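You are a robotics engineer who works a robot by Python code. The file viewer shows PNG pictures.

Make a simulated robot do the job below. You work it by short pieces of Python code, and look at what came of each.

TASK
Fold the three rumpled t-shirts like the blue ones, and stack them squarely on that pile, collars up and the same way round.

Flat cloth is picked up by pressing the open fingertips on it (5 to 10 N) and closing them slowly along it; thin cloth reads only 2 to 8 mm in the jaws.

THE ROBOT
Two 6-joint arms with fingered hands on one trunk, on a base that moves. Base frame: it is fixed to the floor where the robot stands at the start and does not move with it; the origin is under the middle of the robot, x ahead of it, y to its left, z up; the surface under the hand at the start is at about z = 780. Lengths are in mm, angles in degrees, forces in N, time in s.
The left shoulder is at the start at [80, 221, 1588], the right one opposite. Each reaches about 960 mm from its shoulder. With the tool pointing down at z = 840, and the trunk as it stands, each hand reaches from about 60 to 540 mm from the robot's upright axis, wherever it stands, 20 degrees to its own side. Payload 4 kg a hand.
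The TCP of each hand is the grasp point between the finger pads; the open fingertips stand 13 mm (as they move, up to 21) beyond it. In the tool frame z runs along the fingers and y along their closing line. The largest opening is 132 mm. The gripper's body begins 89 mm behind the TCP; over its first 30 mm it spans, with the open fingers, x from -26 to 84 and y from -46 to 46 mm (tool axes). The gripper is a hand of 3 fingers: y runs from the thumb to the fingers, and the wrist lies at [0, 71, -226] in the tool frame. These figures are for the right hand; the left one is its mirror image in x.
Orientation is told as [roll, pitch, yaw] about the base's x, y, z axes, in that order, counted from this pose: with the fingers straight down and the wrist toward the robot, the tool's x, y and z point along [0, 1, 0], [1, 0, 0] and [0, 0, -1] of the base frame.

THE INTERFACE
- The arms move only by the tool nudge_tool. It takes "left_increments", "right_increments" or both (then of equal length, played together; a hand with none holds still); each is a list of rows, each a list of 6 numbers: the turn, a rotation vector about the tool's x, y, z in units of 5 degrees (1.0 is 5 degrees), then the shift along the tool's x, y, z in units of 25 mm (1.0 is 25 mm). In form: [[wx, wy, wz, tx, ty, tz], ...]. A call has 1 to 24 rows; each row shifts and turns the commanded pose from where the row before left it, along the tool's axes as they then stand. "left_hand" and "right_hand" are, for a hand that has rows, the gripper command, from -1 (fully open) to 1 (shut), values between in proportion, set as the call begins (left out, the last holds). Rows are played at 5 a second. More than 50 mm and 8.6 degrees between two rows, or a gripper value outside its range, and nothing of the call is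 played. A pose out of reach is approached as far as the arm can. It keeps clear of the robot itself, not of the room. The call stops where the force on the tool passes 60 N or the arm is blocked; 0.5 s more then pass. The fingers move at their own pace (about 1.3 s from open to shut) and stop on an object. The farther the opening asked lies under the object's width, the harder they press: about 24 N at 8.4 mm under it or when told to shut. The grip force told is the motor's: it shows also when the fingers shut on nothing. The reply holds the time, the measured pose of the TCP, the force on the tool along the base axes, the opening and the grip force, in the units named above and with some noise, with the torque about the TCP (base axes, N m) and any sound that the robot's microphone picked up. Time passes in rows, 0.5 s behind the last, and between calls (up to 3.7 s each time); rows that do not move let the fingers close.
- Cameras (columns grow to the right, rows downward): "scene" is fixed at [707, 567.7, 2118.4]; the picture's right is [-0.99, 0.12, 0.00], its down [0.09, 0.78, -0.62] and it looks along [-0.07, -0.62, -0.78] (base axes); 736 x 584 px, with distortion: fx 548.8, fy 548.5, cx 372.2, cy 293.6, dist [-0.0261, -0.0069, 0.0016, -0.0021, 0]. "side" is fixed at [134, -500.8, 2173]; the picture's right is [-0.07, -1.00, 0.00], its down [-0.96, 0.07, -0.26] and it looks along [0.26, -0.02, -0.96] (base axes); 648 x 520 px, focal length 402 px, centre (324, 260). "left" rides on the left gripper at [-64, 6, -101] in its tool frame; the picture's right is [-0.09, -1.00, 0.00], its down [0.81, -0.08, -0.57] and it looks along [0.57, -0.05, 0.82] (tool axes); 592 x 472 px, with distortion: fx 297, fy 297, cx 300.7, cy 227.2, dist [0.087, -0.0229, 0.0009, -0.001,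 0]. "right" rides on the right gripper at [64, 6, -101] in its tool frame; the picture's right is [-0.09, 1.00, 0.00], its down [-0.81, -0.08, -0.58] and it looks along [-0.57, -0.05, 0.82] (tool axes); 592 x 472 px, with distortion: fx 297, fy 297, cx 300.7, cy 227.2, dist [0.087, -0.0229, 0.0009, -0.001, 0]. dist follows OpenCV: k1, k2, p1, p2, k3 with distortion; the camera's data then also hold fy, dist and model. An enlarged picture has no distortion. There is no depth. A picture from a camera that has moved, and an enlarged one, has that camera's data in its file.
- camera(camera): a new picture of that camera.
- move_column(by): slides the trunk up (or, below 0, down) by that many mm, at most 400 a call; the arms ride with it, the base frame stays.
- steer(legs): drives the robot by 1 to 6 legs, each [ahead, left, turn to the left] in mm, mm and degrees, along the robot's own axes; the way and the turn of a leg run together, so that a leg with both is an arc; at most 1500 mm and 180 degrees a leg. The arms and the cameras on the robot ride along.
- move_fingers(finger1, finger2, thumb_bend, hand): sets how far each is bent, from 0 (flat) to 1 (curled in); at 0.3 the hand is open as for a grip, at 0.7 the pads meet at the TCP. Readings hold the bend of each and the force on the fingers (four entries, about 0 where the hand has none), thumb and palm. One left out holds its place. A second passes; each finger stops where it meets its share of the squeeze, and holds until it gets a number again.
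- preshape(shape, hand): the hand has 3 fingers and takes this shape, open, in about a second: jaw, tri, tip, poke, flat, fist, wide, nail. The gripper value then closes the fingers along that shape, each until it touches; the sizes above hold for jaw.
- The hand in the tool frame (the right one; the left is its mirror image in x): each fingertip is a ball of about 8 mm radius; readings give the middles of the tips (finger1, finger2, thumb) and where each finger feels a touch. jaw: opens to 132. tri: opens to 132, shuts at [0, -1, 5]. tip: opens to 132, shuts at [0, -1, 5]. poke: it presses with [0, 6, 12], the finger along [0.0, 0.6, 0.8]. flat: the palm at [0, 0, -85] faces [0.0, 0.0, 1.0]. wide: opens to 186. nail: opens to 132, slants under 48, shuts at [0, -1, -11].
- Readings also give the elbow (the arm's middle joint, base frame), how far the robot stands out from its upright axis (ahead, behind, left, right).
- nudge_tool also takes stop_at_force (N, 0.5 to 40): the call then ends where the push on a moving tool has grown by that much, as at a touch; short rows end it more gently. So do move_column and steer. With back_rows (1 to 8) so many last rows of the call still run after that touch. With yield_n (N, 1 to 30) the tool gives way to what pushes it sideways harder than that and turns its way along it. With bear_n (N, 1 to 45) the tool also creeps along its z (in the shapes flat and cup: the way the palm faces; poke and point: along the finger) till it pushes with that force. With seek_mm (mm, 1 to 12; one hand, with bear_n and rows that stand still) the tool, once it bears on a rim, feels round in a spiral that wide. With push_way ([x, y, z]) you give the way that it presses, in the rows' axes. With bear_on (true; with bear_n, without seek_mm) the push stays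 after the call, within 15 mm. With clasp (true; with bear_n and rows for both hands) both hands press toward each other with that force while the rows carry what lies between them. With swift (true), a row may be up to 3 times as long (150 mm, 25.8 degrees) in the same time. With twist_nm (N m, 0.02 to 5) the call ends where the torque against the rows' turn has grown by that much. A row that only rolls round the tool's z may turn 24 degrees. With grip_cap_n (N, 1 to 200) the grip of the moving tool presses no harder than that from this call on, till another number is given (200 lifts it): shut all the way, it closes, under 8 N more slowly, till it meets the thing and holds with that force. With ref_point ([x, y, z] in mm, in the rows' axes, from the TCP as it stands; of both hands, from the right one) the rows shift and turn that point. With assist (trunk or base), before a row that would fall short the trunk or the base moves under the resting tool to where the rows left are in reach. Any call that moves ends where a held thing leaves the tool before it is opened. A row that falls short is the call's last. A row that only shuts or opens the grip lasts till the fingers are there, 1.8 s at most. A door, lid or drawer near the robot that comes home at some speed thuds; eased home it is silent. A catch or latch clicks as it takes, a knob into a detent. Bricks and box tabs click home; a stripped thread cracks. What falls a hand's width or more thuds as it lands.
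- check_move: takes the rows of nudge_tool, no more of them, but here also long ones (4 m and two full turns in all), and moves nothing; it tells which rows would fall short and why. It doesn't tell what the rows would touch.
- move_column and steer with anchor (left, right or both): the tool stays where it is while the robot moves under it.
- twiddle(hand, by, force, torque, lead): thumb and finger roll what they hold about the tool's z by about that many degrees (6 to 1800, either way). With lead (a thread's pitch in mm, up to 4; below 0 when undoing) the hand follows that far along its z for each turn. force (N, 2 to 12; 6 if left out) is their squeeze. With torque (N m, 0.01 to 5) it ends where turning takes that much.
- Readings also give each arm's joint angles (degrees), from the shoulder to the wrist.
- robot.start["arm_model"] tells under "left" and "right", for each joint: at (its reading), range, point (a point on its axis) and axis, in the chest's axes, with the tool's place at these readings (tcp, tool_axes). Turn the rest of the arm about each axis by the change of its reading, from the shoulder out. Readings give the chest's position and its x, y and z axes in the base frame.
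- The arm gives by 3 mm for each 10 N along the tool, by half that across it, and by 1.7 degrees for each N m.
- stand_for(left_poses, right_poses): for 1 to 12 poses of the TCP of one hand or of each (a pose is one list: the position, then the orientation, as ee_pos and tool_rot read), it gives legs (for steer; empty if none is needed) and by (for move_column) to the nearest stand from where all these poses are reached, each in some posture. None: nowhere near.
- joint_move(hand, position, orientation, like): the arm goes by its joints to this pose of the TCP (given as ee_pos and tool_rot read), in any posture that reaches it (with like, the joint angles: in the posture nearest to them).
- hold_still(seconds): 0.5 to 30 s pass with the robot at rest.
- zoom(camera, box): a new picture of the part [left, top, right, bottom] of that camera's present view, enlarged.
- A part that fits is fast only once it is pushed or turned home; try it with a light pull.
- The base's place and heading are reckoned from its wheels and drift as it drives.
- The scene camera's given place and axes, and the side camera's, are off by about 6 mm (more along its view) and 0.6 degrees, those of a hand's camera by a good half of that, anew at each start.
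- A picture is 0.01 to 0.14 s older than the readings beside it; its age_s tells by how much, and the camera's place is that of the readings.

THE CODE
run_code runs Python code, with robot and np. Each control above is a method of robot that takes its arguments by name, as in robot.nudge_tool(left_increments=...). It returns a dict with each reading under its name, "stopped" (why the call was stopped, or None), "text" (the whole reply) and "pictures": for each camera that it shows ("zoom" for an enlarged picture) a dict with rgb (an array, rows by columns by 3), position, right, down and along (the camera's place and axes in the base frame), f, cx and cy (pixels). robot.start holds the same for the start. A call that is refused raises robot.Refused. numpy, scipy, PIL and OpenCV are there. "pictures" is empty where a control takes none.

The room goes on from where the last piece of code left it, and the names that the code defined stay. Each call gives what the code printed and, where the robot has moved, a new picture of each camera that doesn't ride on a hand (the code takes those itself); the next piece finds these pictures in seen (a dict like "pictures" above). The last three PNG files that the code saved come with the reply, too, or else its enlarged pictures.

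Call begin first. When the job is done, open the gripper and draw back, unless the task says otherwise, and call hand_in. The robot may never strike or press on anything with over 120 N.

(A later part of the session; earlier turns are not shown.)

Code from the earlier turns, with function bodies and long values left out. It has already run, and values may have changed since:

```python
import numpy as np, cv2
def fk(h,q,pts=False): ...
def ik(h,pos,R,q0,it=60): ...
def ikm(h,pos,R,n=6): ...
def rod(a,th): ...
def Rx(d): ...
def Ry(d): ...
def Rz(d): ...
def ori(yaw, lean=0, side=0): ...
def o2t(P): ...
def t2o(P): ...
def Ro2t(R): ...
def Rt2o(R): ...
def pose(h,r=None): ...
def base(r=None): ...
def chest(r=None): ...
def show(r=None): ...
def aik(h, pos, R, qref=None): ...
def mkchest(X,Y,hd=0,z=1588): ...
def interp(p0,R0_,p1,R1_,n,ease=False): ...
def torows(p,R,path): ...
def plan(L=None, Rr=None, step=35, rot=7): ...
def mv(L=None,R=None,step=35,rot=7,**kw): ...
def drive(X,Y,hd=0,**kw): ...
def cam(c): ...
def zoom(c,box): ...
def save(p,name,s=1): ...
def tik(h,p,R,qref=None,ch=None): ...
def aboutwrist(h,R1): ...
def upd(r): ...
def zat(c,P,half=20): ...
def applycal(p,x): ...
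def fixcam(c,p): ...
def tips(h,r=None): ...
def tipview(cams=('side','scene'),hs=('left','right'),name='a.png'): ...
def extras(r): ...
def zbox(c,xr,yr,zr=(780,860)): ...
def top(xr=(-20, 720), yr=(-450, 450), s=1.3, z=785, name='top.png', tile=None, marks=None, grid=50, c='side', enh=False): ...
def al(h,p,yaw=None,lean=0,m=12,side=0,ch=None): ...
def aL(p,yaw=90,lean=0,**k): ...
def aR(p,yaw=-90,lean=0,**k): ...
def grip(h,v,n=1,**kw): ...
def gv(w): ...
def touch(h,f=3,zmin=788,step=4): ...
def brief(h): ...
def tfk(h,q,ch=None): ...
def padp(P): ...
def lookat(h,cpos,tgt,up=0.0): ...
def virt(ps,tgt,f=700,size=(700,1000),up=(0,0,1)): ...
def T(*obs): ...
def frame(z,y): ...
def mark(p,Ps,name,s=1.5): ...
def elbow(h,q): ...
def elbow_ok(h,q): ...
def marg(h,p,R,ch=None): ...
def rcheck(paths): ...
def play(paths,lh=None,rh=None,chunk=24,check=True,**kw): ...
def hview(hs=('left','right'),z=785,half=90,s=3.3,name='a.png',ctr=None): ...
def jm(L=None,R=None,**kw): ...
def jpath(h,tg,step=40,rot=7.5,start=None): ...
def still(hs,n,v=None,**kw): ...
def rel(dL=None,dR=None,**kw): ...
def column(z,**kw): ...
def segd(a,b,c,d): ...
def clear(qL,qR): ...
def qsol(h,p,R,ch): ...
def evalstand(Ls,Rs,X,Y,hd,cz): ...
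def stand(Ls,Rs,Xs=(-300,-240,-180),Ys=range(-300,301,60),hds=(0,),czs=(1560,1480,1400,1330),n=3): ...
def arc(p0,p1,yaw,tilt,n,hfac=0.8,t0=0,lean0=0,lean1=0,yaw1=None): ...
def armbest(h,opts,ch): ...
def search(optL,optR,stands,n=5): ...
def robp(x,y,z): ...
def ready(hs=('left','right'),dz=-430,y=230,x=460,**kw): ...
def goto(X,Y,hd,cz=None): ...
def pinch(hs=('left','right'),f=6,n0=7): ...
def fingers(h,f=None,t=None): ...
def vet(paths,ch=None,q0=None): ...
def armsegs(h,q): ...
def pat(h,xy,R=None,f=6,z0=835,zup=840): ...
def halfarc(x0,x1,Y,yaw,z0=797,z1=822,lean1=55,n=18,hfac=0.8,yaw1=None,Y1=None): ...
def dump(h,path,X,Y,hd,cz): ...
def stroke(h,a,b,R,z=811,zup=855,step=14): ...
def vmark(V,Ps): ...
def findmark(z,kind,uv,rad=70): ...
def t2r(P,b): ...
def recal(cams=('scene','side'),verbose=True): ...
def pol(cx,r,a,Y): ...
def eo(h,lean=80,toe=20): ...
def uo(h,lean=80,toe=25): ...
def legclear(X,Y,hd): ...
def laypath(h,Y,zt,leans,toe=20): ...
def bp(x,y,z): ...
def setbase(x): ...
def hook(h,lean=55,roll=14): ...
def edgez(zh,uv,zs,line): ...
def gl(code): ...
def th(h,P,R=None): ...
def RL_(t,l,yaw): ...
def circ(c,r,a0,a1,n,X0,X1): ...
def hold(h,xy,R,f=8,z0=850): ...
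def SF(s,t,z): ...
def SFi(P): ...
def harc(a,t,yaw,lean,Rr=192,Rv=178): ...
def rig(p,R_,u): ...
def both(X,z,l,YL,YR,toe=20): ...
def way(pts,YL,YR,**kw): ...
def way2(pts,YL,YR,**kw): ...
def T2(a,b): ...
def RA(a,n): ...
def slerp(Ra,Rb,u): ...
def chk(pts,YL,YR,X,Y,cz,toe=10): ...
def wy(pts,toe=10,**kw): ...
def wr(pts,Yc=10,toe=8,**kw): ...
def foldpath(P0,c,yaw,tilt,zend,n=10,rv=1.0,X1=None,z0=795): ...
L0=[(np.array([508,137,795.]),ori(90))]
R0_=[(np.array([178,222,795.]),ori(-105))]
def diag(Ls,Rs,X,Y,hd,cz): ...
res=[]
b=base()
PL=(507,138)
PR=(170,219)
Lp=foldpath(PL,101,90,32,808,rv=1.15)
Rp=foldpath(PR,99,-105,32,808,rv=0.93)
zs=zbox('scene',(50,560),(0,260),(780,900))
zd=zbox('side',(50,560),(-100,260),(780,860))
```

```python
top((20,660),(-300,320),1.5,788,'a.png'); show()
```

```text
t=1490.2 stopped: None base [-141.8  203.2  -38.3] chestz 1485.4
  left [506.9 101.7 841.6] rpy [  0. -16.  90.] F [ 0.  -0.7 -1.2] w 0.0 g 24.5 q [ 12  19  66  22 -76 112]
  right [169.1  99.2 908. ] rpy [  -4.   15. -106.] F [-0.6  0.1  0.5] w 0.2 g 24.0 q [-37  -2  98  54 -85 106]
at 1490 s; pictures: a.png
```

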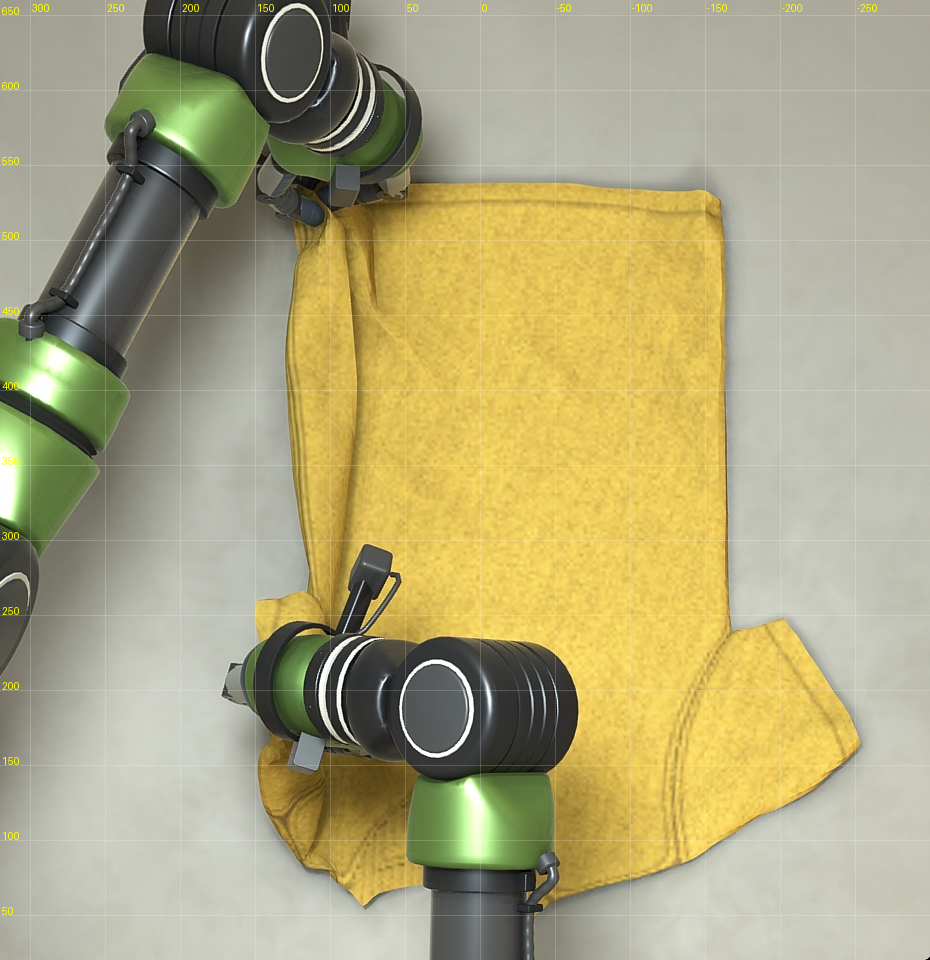

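```python
def second(P,end,yaw,t0,t1,n=5):
    out=[]
    for i in range(1,n+1):
        a=np.pi/2*i/n
        out.append((np.array([P[0]+(end[0]-P[0])*i/n,P[1]+(end[1]-P[1])*np.sin(a),end[2]+(P[2]-end[2])*np.cos(a)]),Rx(t0+(t1-t0)*i/n)@ori(yaw)))
    return out
mv(L=second(pose('left')[0],(507,72,812),90,16,32),R=second(pose('right')[0],(170,0,814),-105,16,32),step=16)
still(['left','right'],2)
top((20,660),(-300,320),1.5,792,'a.png'); show()
zs=zbox('scene',(50,560),(0,160),(780,820)); save(zs,'b.png',1.3)
```

```text
t=1493.4 stopped: None base [-141.8  203.2  -38.3] chestz 1484.5
  left [506.6  71.8 809.9] rpy [  0. -32.  90.] F [-0.2  0.3 -0.4] w 0.0 g 23.3 q [  3  33  37   7 -66 122]
  right [ 1.724e+02 -6.000e-01  8.132e+02] rpy [  -9.   31. -108.] F [ 0.1  0.4 -1. ] w 0.2 g 24.5 q [-15   8  63  68 -95  76]
at 1493 s; pictures: scene, side, a.png, b.png
```

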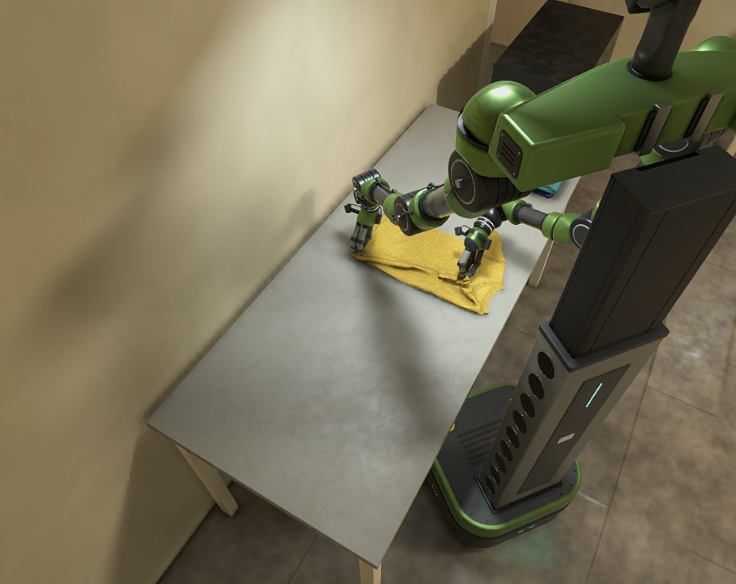

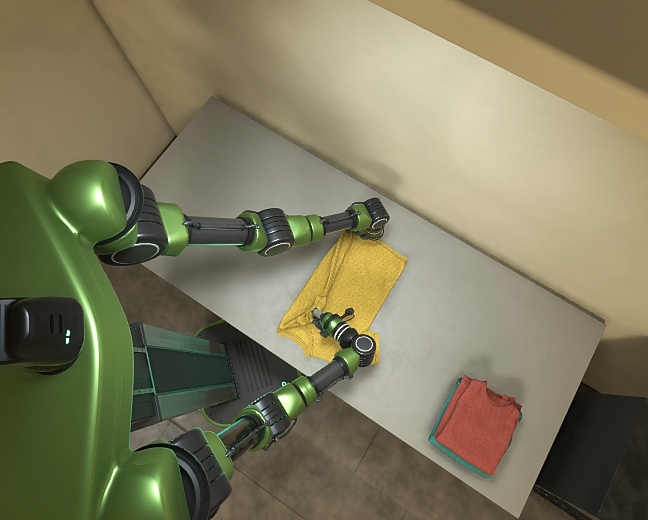

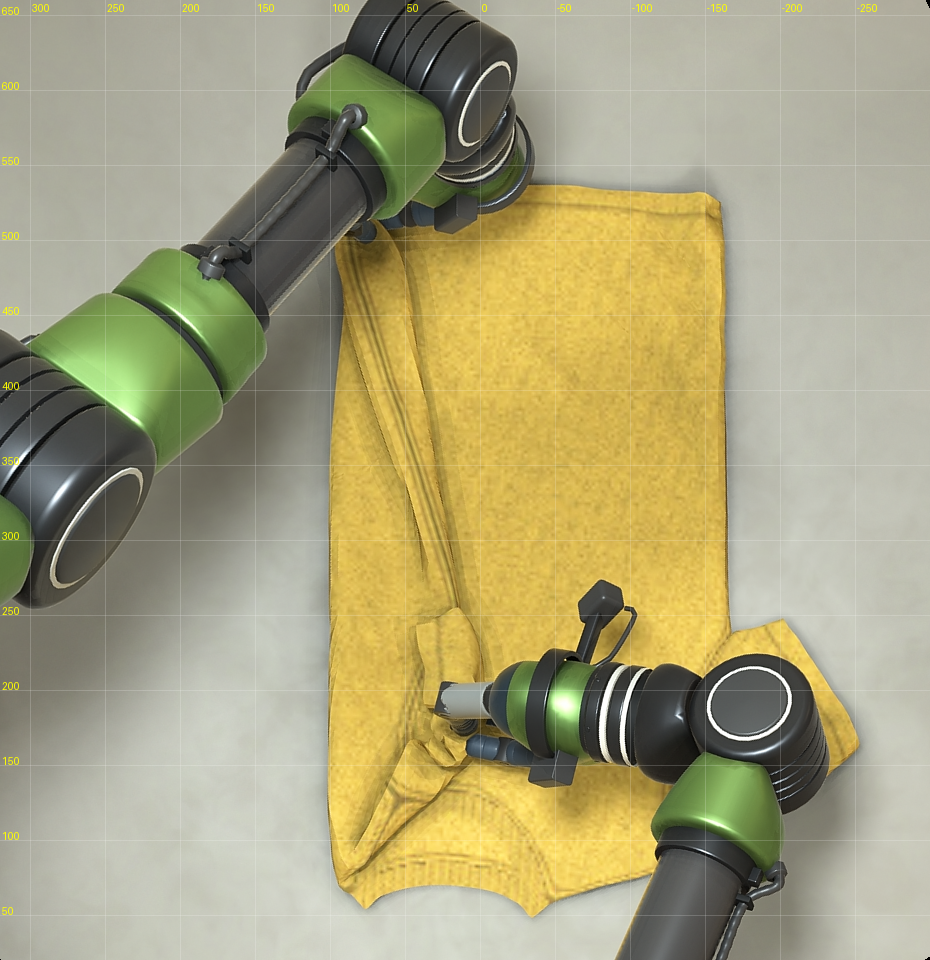

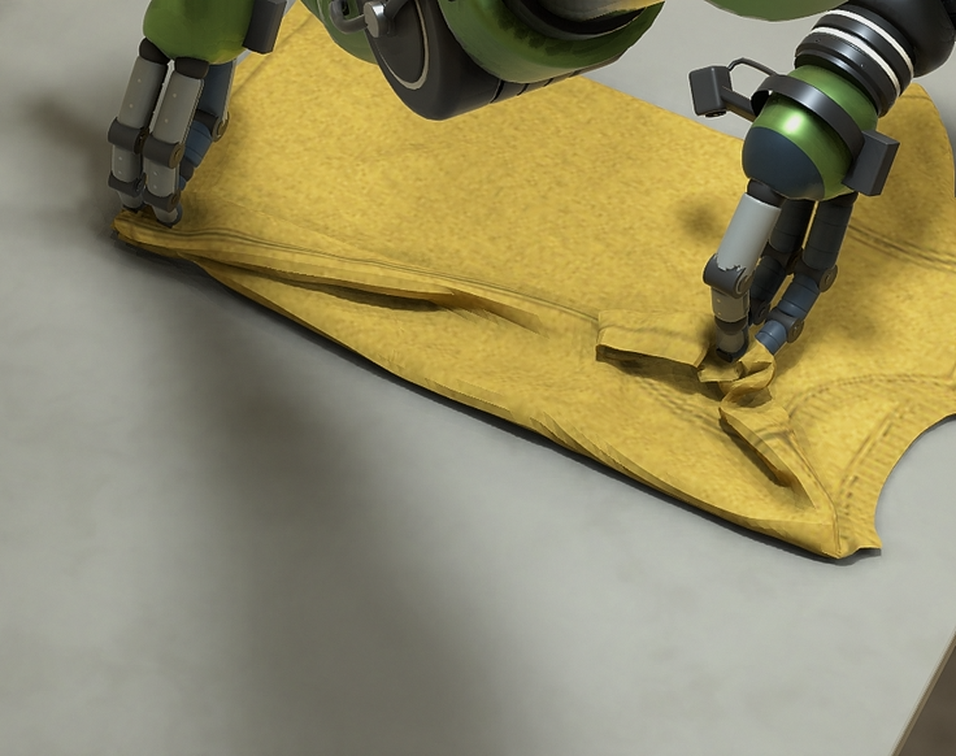

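```python
def onarc(X,c,r,rv,a,yaw,tilt,z0=797):
    return (np.array([X,c+r*np.cos(np.radians(a)),z0+rv*np.sin(np.radians(a))]),Rx(tilt)@ori(yaw))
As=[150,125,100,75,55]
mv(L=[onarc(507,106,34,34,a,90,32*a/180) for a in As],R=[onarc(169,108,109,100,a,-105,32*a/180) for a in As],step=18)
As=[75,95,115,135,155,170]
mv(L=[onarc(507,112,28,29,a,90,32*a/180,z0=797+8*a/180) for a in As],R=[onarc(167,116,102,95,a,-105,32*a/180) for a in As],step=16)
still(['left','right'],2)
top((20,660),(-300,320),1.5,792,'a.png'); show()
zs=zbox('scene',(50,560),(0,160),(780,820)); save(zs,'b.png',1.3)
```

```text
t=1501.9 stopped: None base [-141.8  203.2  -38.3] chestz 1485.0
  left [506.7  84.5 809.9] rpy [ -1. -30.  90.] F [0.1 0.2 0.4] w 0.0 g 24.0 q [  5  30  44   9 -68 120]
  right [167.5  12.4 813.1] rpy [  -8.   29. -107.] F [-0.4 -0.8  0.3] w 0.2 g 23.8 q [-18   6  67  67 -93  78]
at 1502 s; pictures: scene, side, a.png, b.png
```

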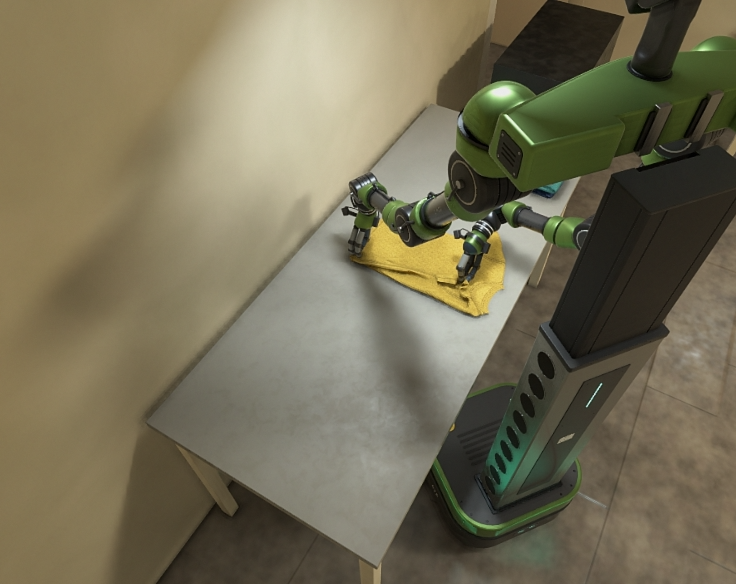

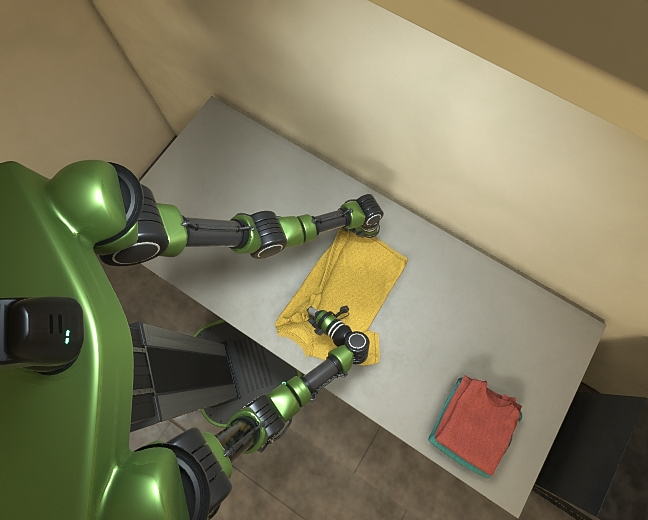

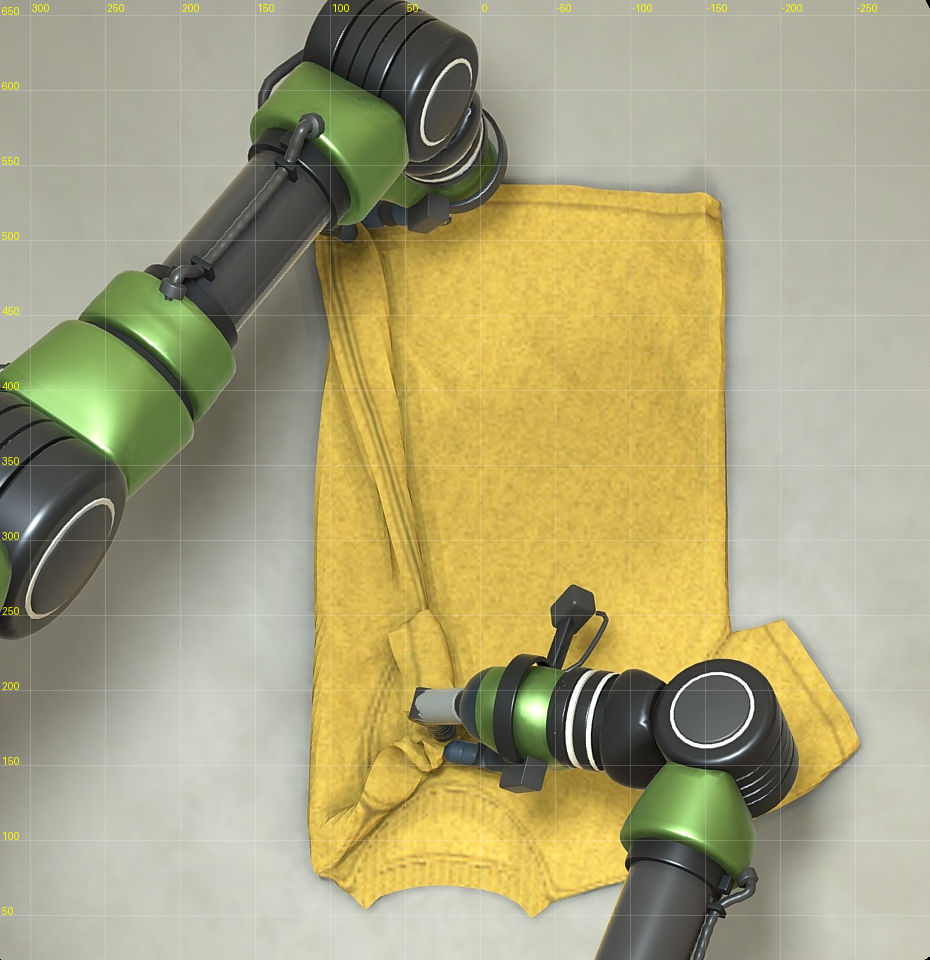

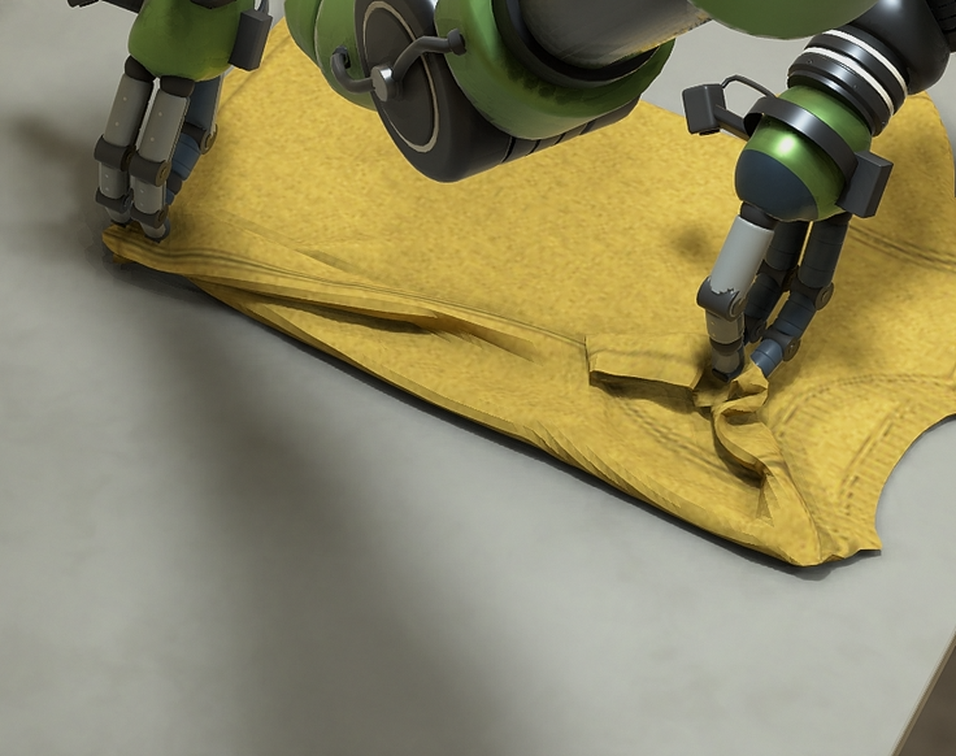

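```python
mv(L=[((507,81,811),None)],R=[((166,9,812),None)],step=6)
grip(['left','right'],gv(24),4)
pL=pose('left')[0]; pR=pose('right')[0]
mv(L=[(pL+[0,-14,24],None),(pL+[0,0,70],Rx(15)@ori(90)),((500,200,930),ori(90))],R=[(pR+[0,-14,24],None),(pR+[0,-30,70],Rx(15)@ori(-105)),((130,-150,940),ori(-105))],step=16)
top((20,660),(-300,320),1.5,792,'a.png')
zs=zbox('scene',(50,560),(0,160),(780,820)); save(zs,'b.png',1.3)
```

```text
at 1508 s; pictures: scene, side, a.png, b.png
```

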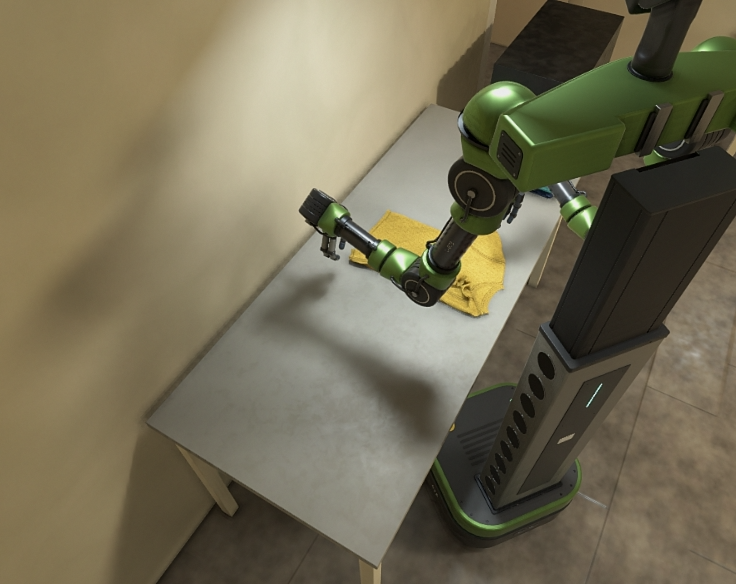

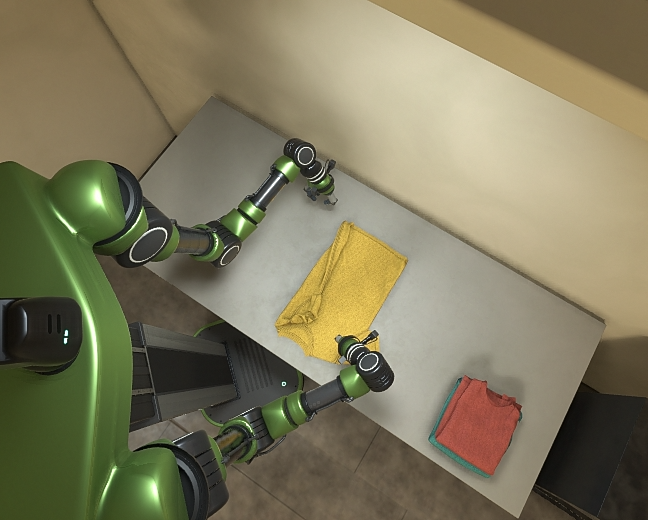

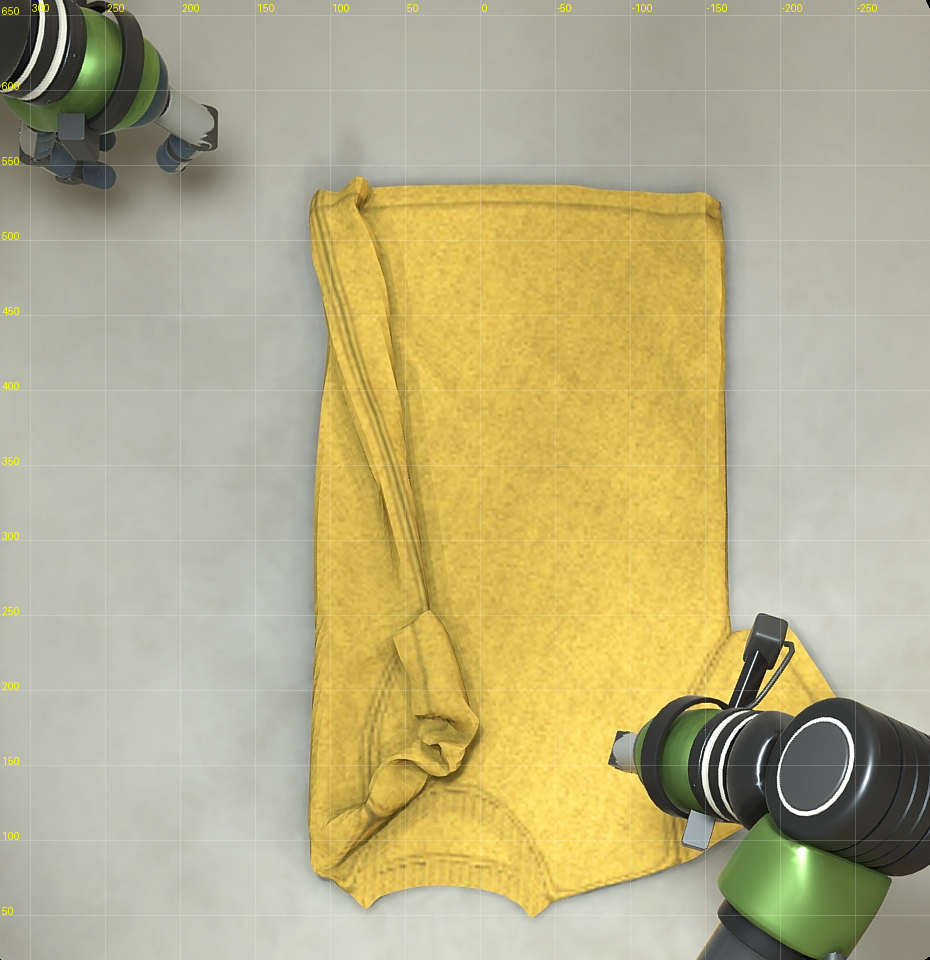

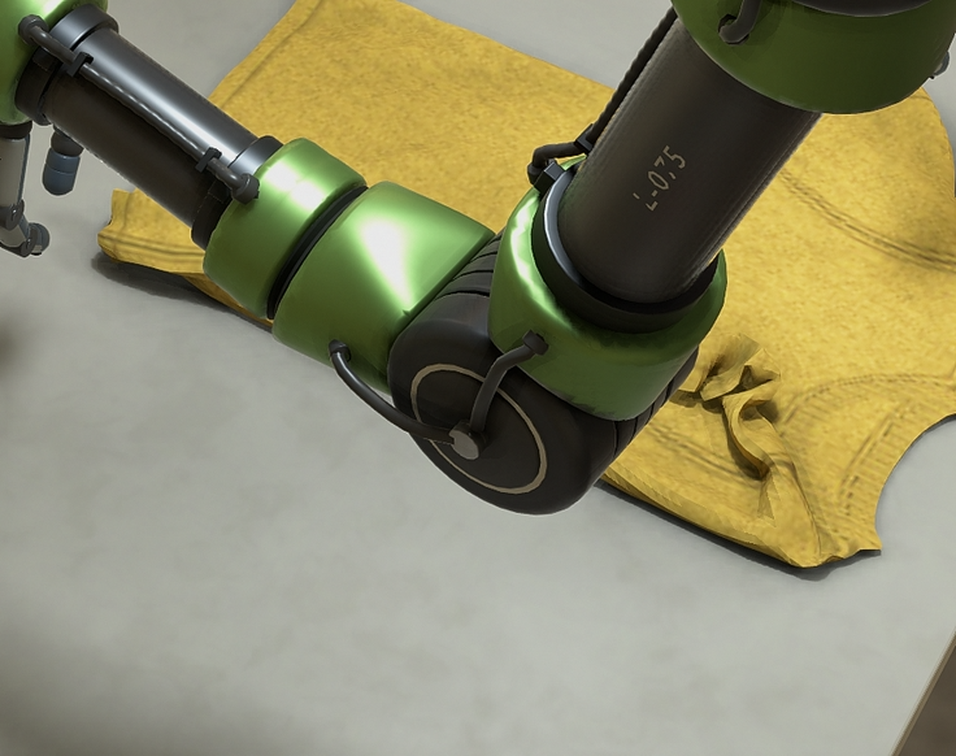

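```python
Rb=ori(-105,0,15)
mv(R=[((205,90,870),Rb)],rh=1)
stroke('right',(212,85),(212,-35),Rb,z=806)
brief('right')
stroke('right',(168,85),(160,-62),Rb,z=806)
brief('right')
mv(R=[((150,-80,870),Rb),((130,-160,940),ori(-105))])
top((20,660),(-300,320),1.5,792,'a.png')
zd=zbox('side',(50,280),(-80,130),(780,820)); save(zd,'b.png',1.3)
```

```text
right t 1514.6 [210.7 -47.3 831.8] F [-0.2 -0.2 -0.3] w 0.2 g 24.8 [0.0, 0.0, 0.0, 0.1, 0.0, 0.0]
    right t 1520.1 [158.2 -78.2 831.4] F [0.  0.  0.5] w 0.2 g 23.5 [0.0, 0.1, 0.0, 0.1, 0.0, 0.0]
at 1522 s; pictures: scene, side, a.png, b.png
```

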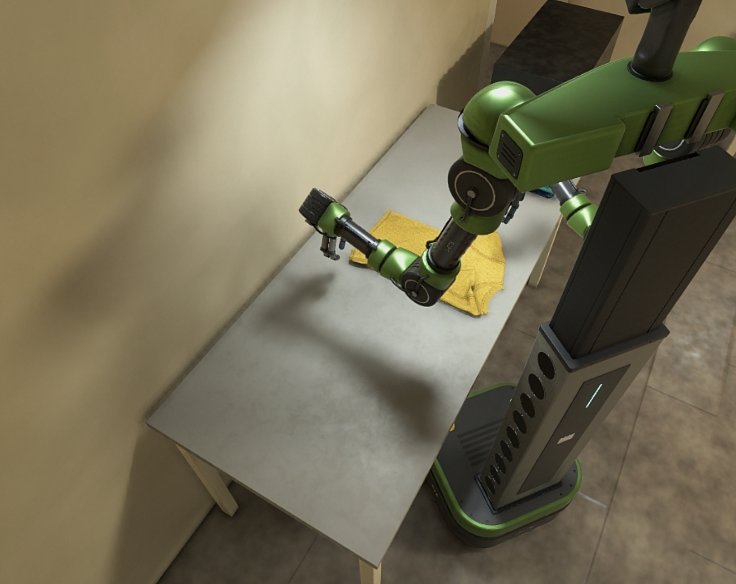

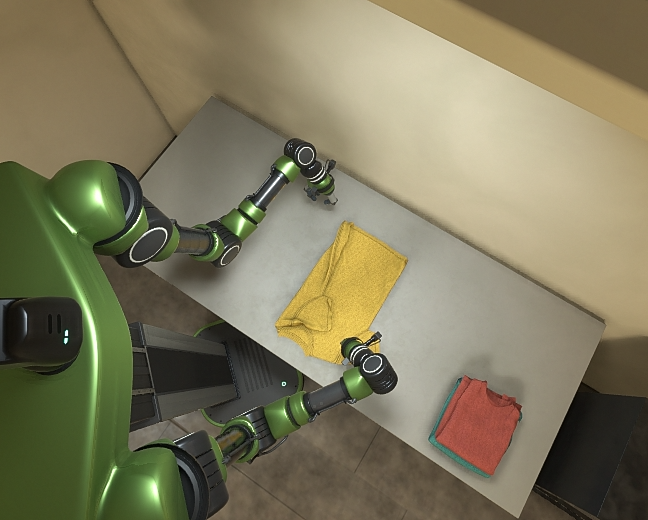

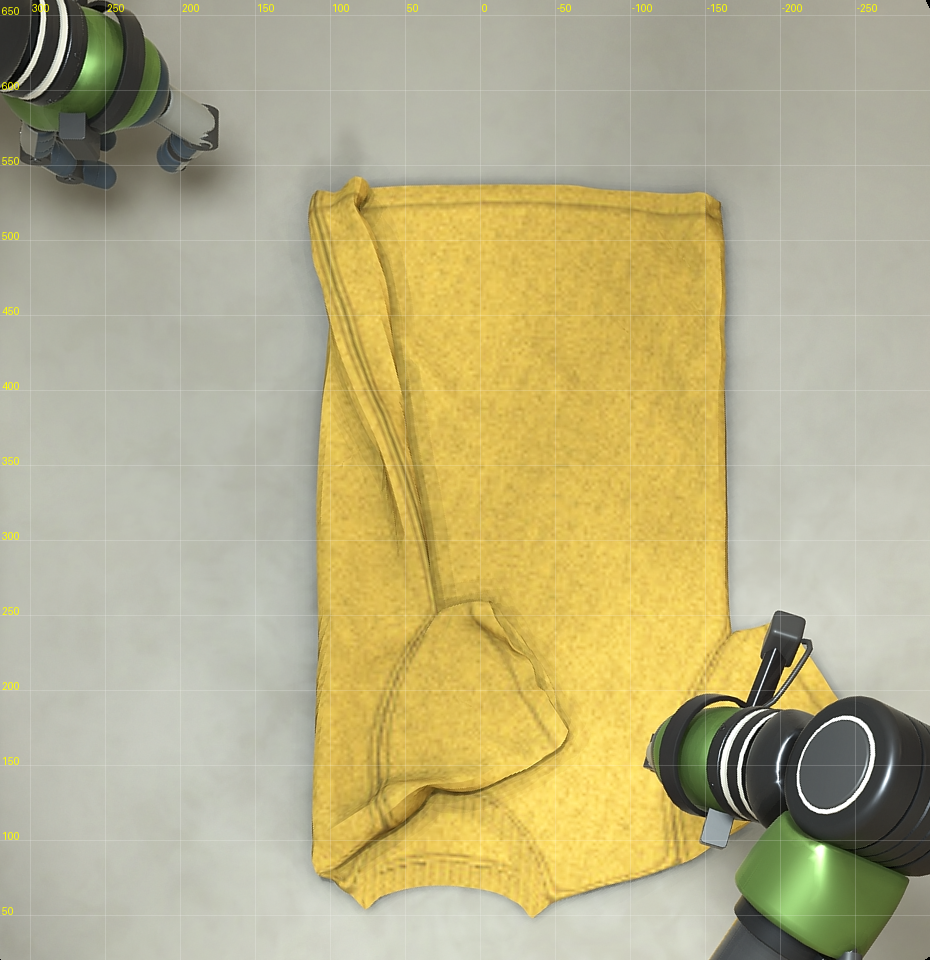

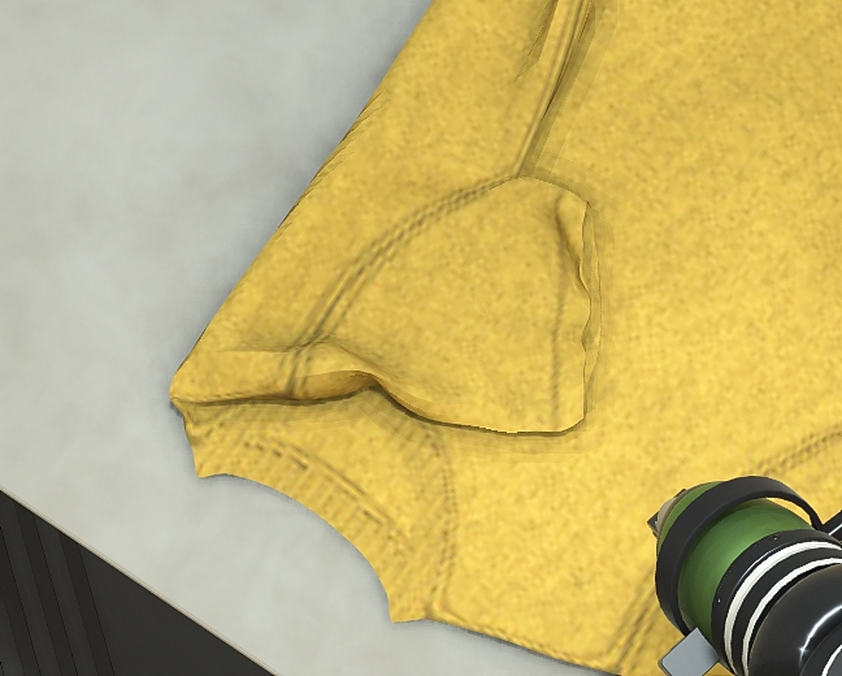

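```python
Rb=ori(-105,0,10)
stroke('right',(158,66),(100,48),Rb,z=806)
mv(R=[((100,20,870),Rb),((130,-160,940),ori(-105))])
Rb=ori(90,0,12)
mv(L=[((380,110,880),Rb)],lh=1)
stroke('left',(370,98),(372,15),Rb,z=807); brief('left')
stroke('left',(440,122),(440,18),Rb,z=808); brief('left')
mv(L=[((450,40,880),Rb),((500,200,930),ori(90))])
top((20,660),(-300,320),1.5,792,'a.png')
```

```text
left t 1533.6 [371.5   7.3 833.8] F [-0.   0.7  0.4] w 0.0 g 24.0 [0.0, 0.0, 0.0, 0.1, 0.0, 0.1]
    left t 1537.9 [441.6   9.  834.4] F [-0.  -0.6  0.6] w 0.0 g 23.9 [0.0, 0.0, 0.1, 0.0, 0.0, 0.0]
at 1540 s; pictures: scene, side, a.png
```

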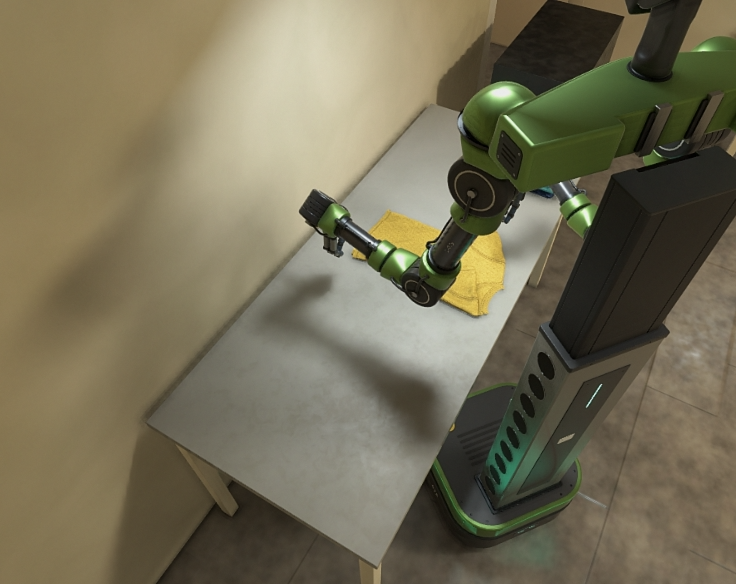

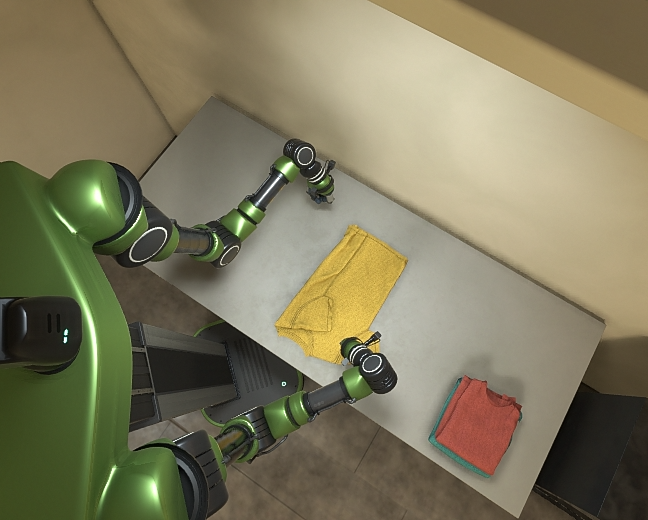

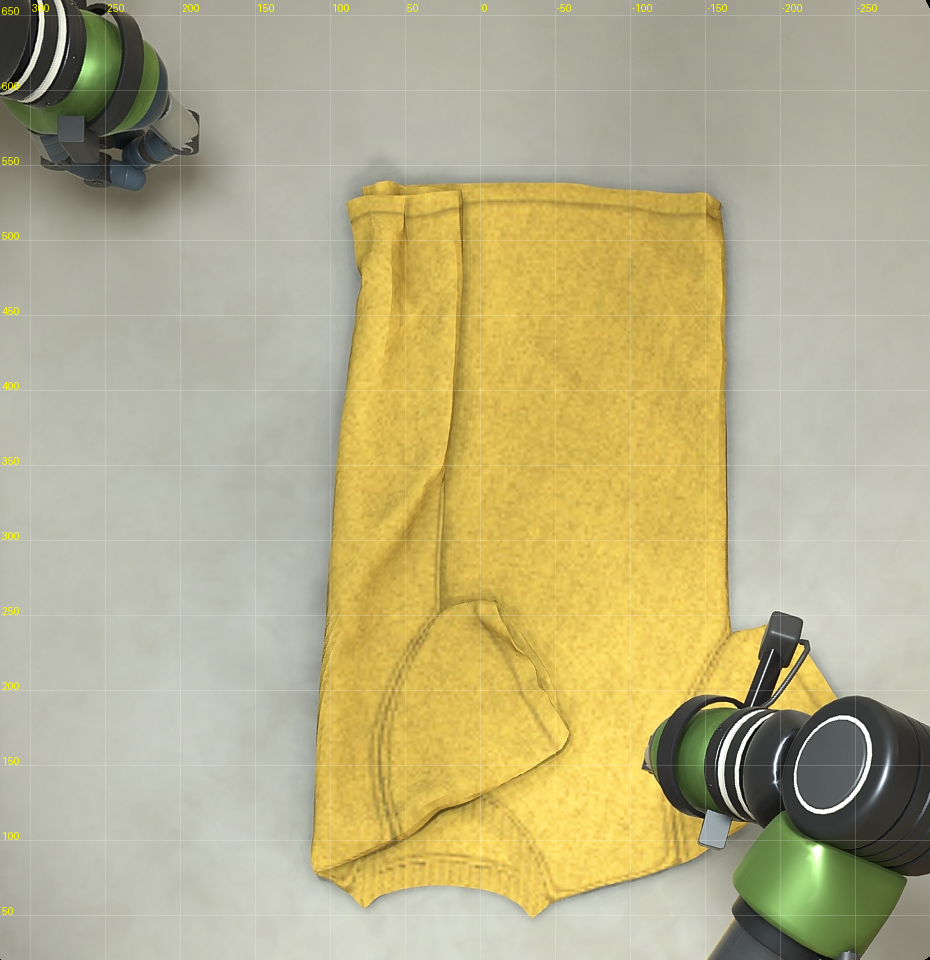

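```python
zd=zbox('side',(330,560),(-20,130),(780,820)); save(zd,'a.png',1.3)
p,R_=lookat('left',np.array([600,190,900.]),(480,70,795)); print(p.round())
mv(L=[((505,130,880),ori(90))],lh=gv(100))
pl=cam('left'); save(pl,'b.png',1.7)
zs=zbox('scene',(380,560),(20,130),(780,820)); save(zs,'c.png',1.3)
```

```text
[531. 118. 833.]
at 1541 s; pictures: scene, side, a.png, b.png, c.png
```

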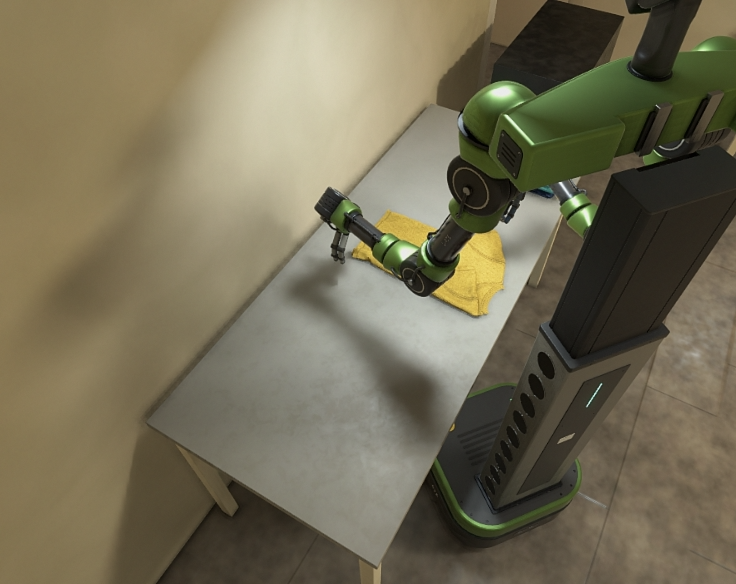

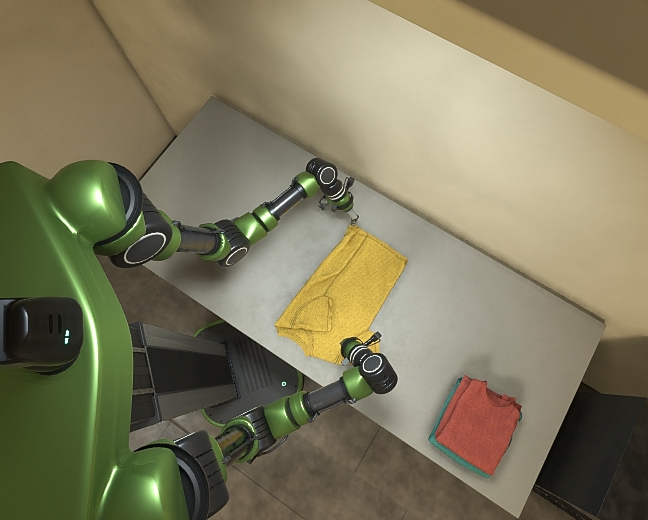

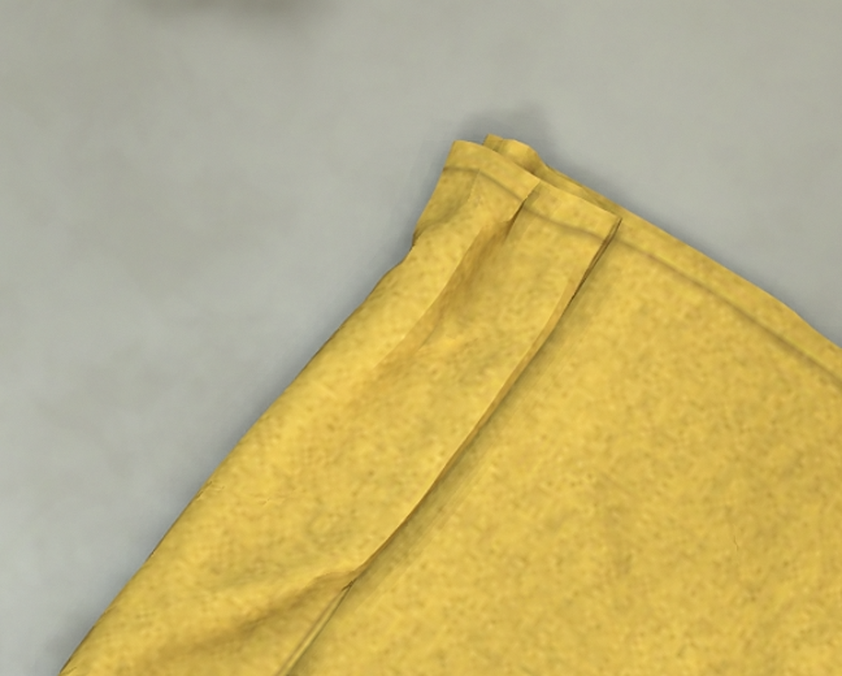

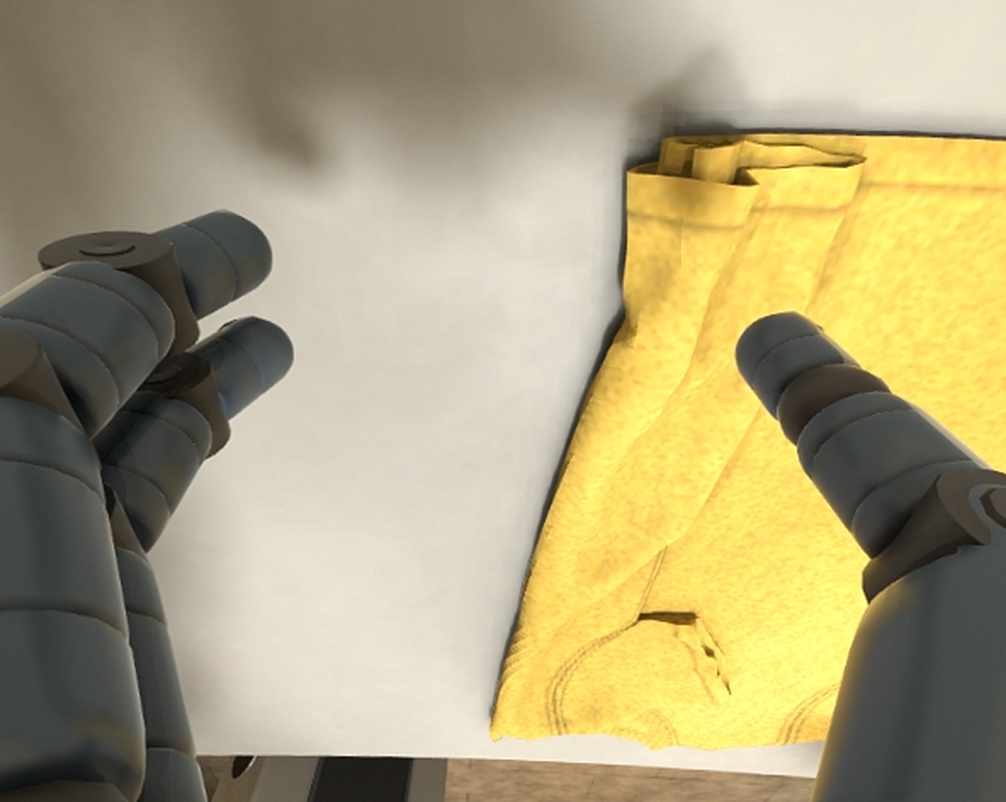

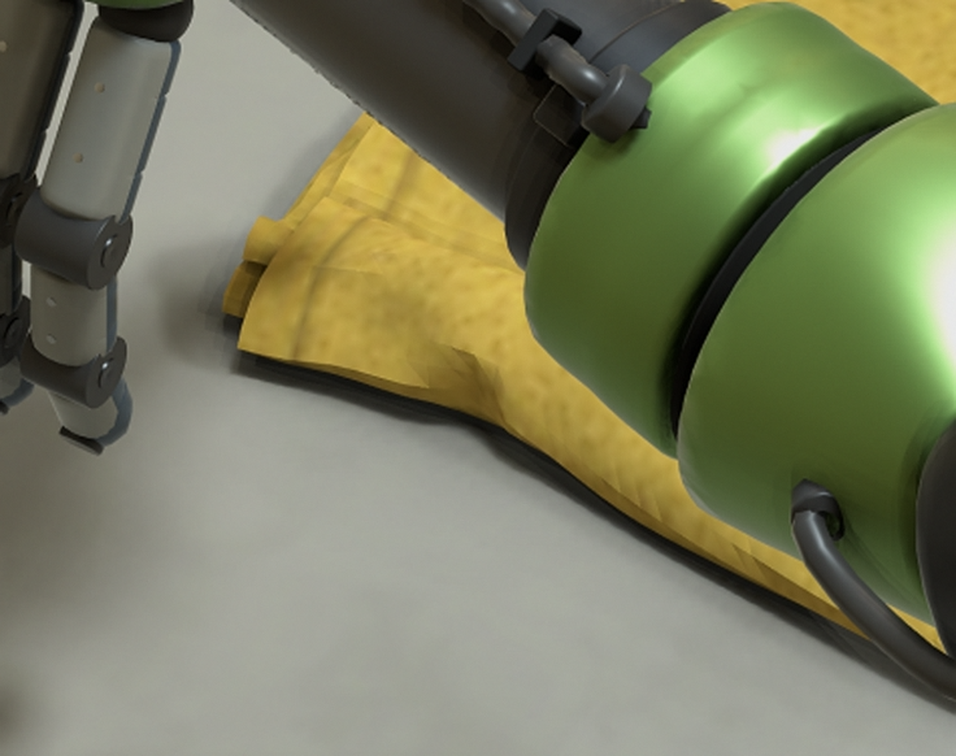

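```python
Ls=[(np.array([500,40,803.]),ori(90)),(np.array([500,75,803.]),ori(90)),(np.array([410,45,803.]),ori(90))]
Rs=[(np.array([470,-70,797.]),ori(-90))]*3
for st in [(-160,0,0,1450),(-150,0,0,1480),(-180,0,0,1430)]: print(st,evalstand(Ls,Rs,*st))
b=base(); H=Rz(b[2]); B=np.array([b[0],b[1],0])
jm(L=(B+H@np.array([520,230,990]),H@ori(100,15)),R=(B+H@np.array([480,-200,990]),H@ori(-100,15)),lh=1)
goto(-155,0,0,1465); recal(); print(base())
hold('right',(470,-72),ori(-90),f=8)
```

```text
(-160, 0, 0, 1450) (-1, 0)
(-150, 0, 0, 1480) (-1, 0)
(-180, 0, 0, 1430) (-1, 0)
recal ['red', 'led'] [ 2.36 -4.61 -0.  ]
[-154.54936555   -1.20429786    0.26832567]
  EXTRA {'right_still pressing with': 8}
    right t 1555.7 [471.2 -70.  793.6] F [-0.9 -2.2  8.9] w 0.2 g 23.8 [0.1, 0.0, 0.1, 0.0, 0.0, 0.0]
at 1556 s; pictures: scene, side, 2075_zoom.png
```

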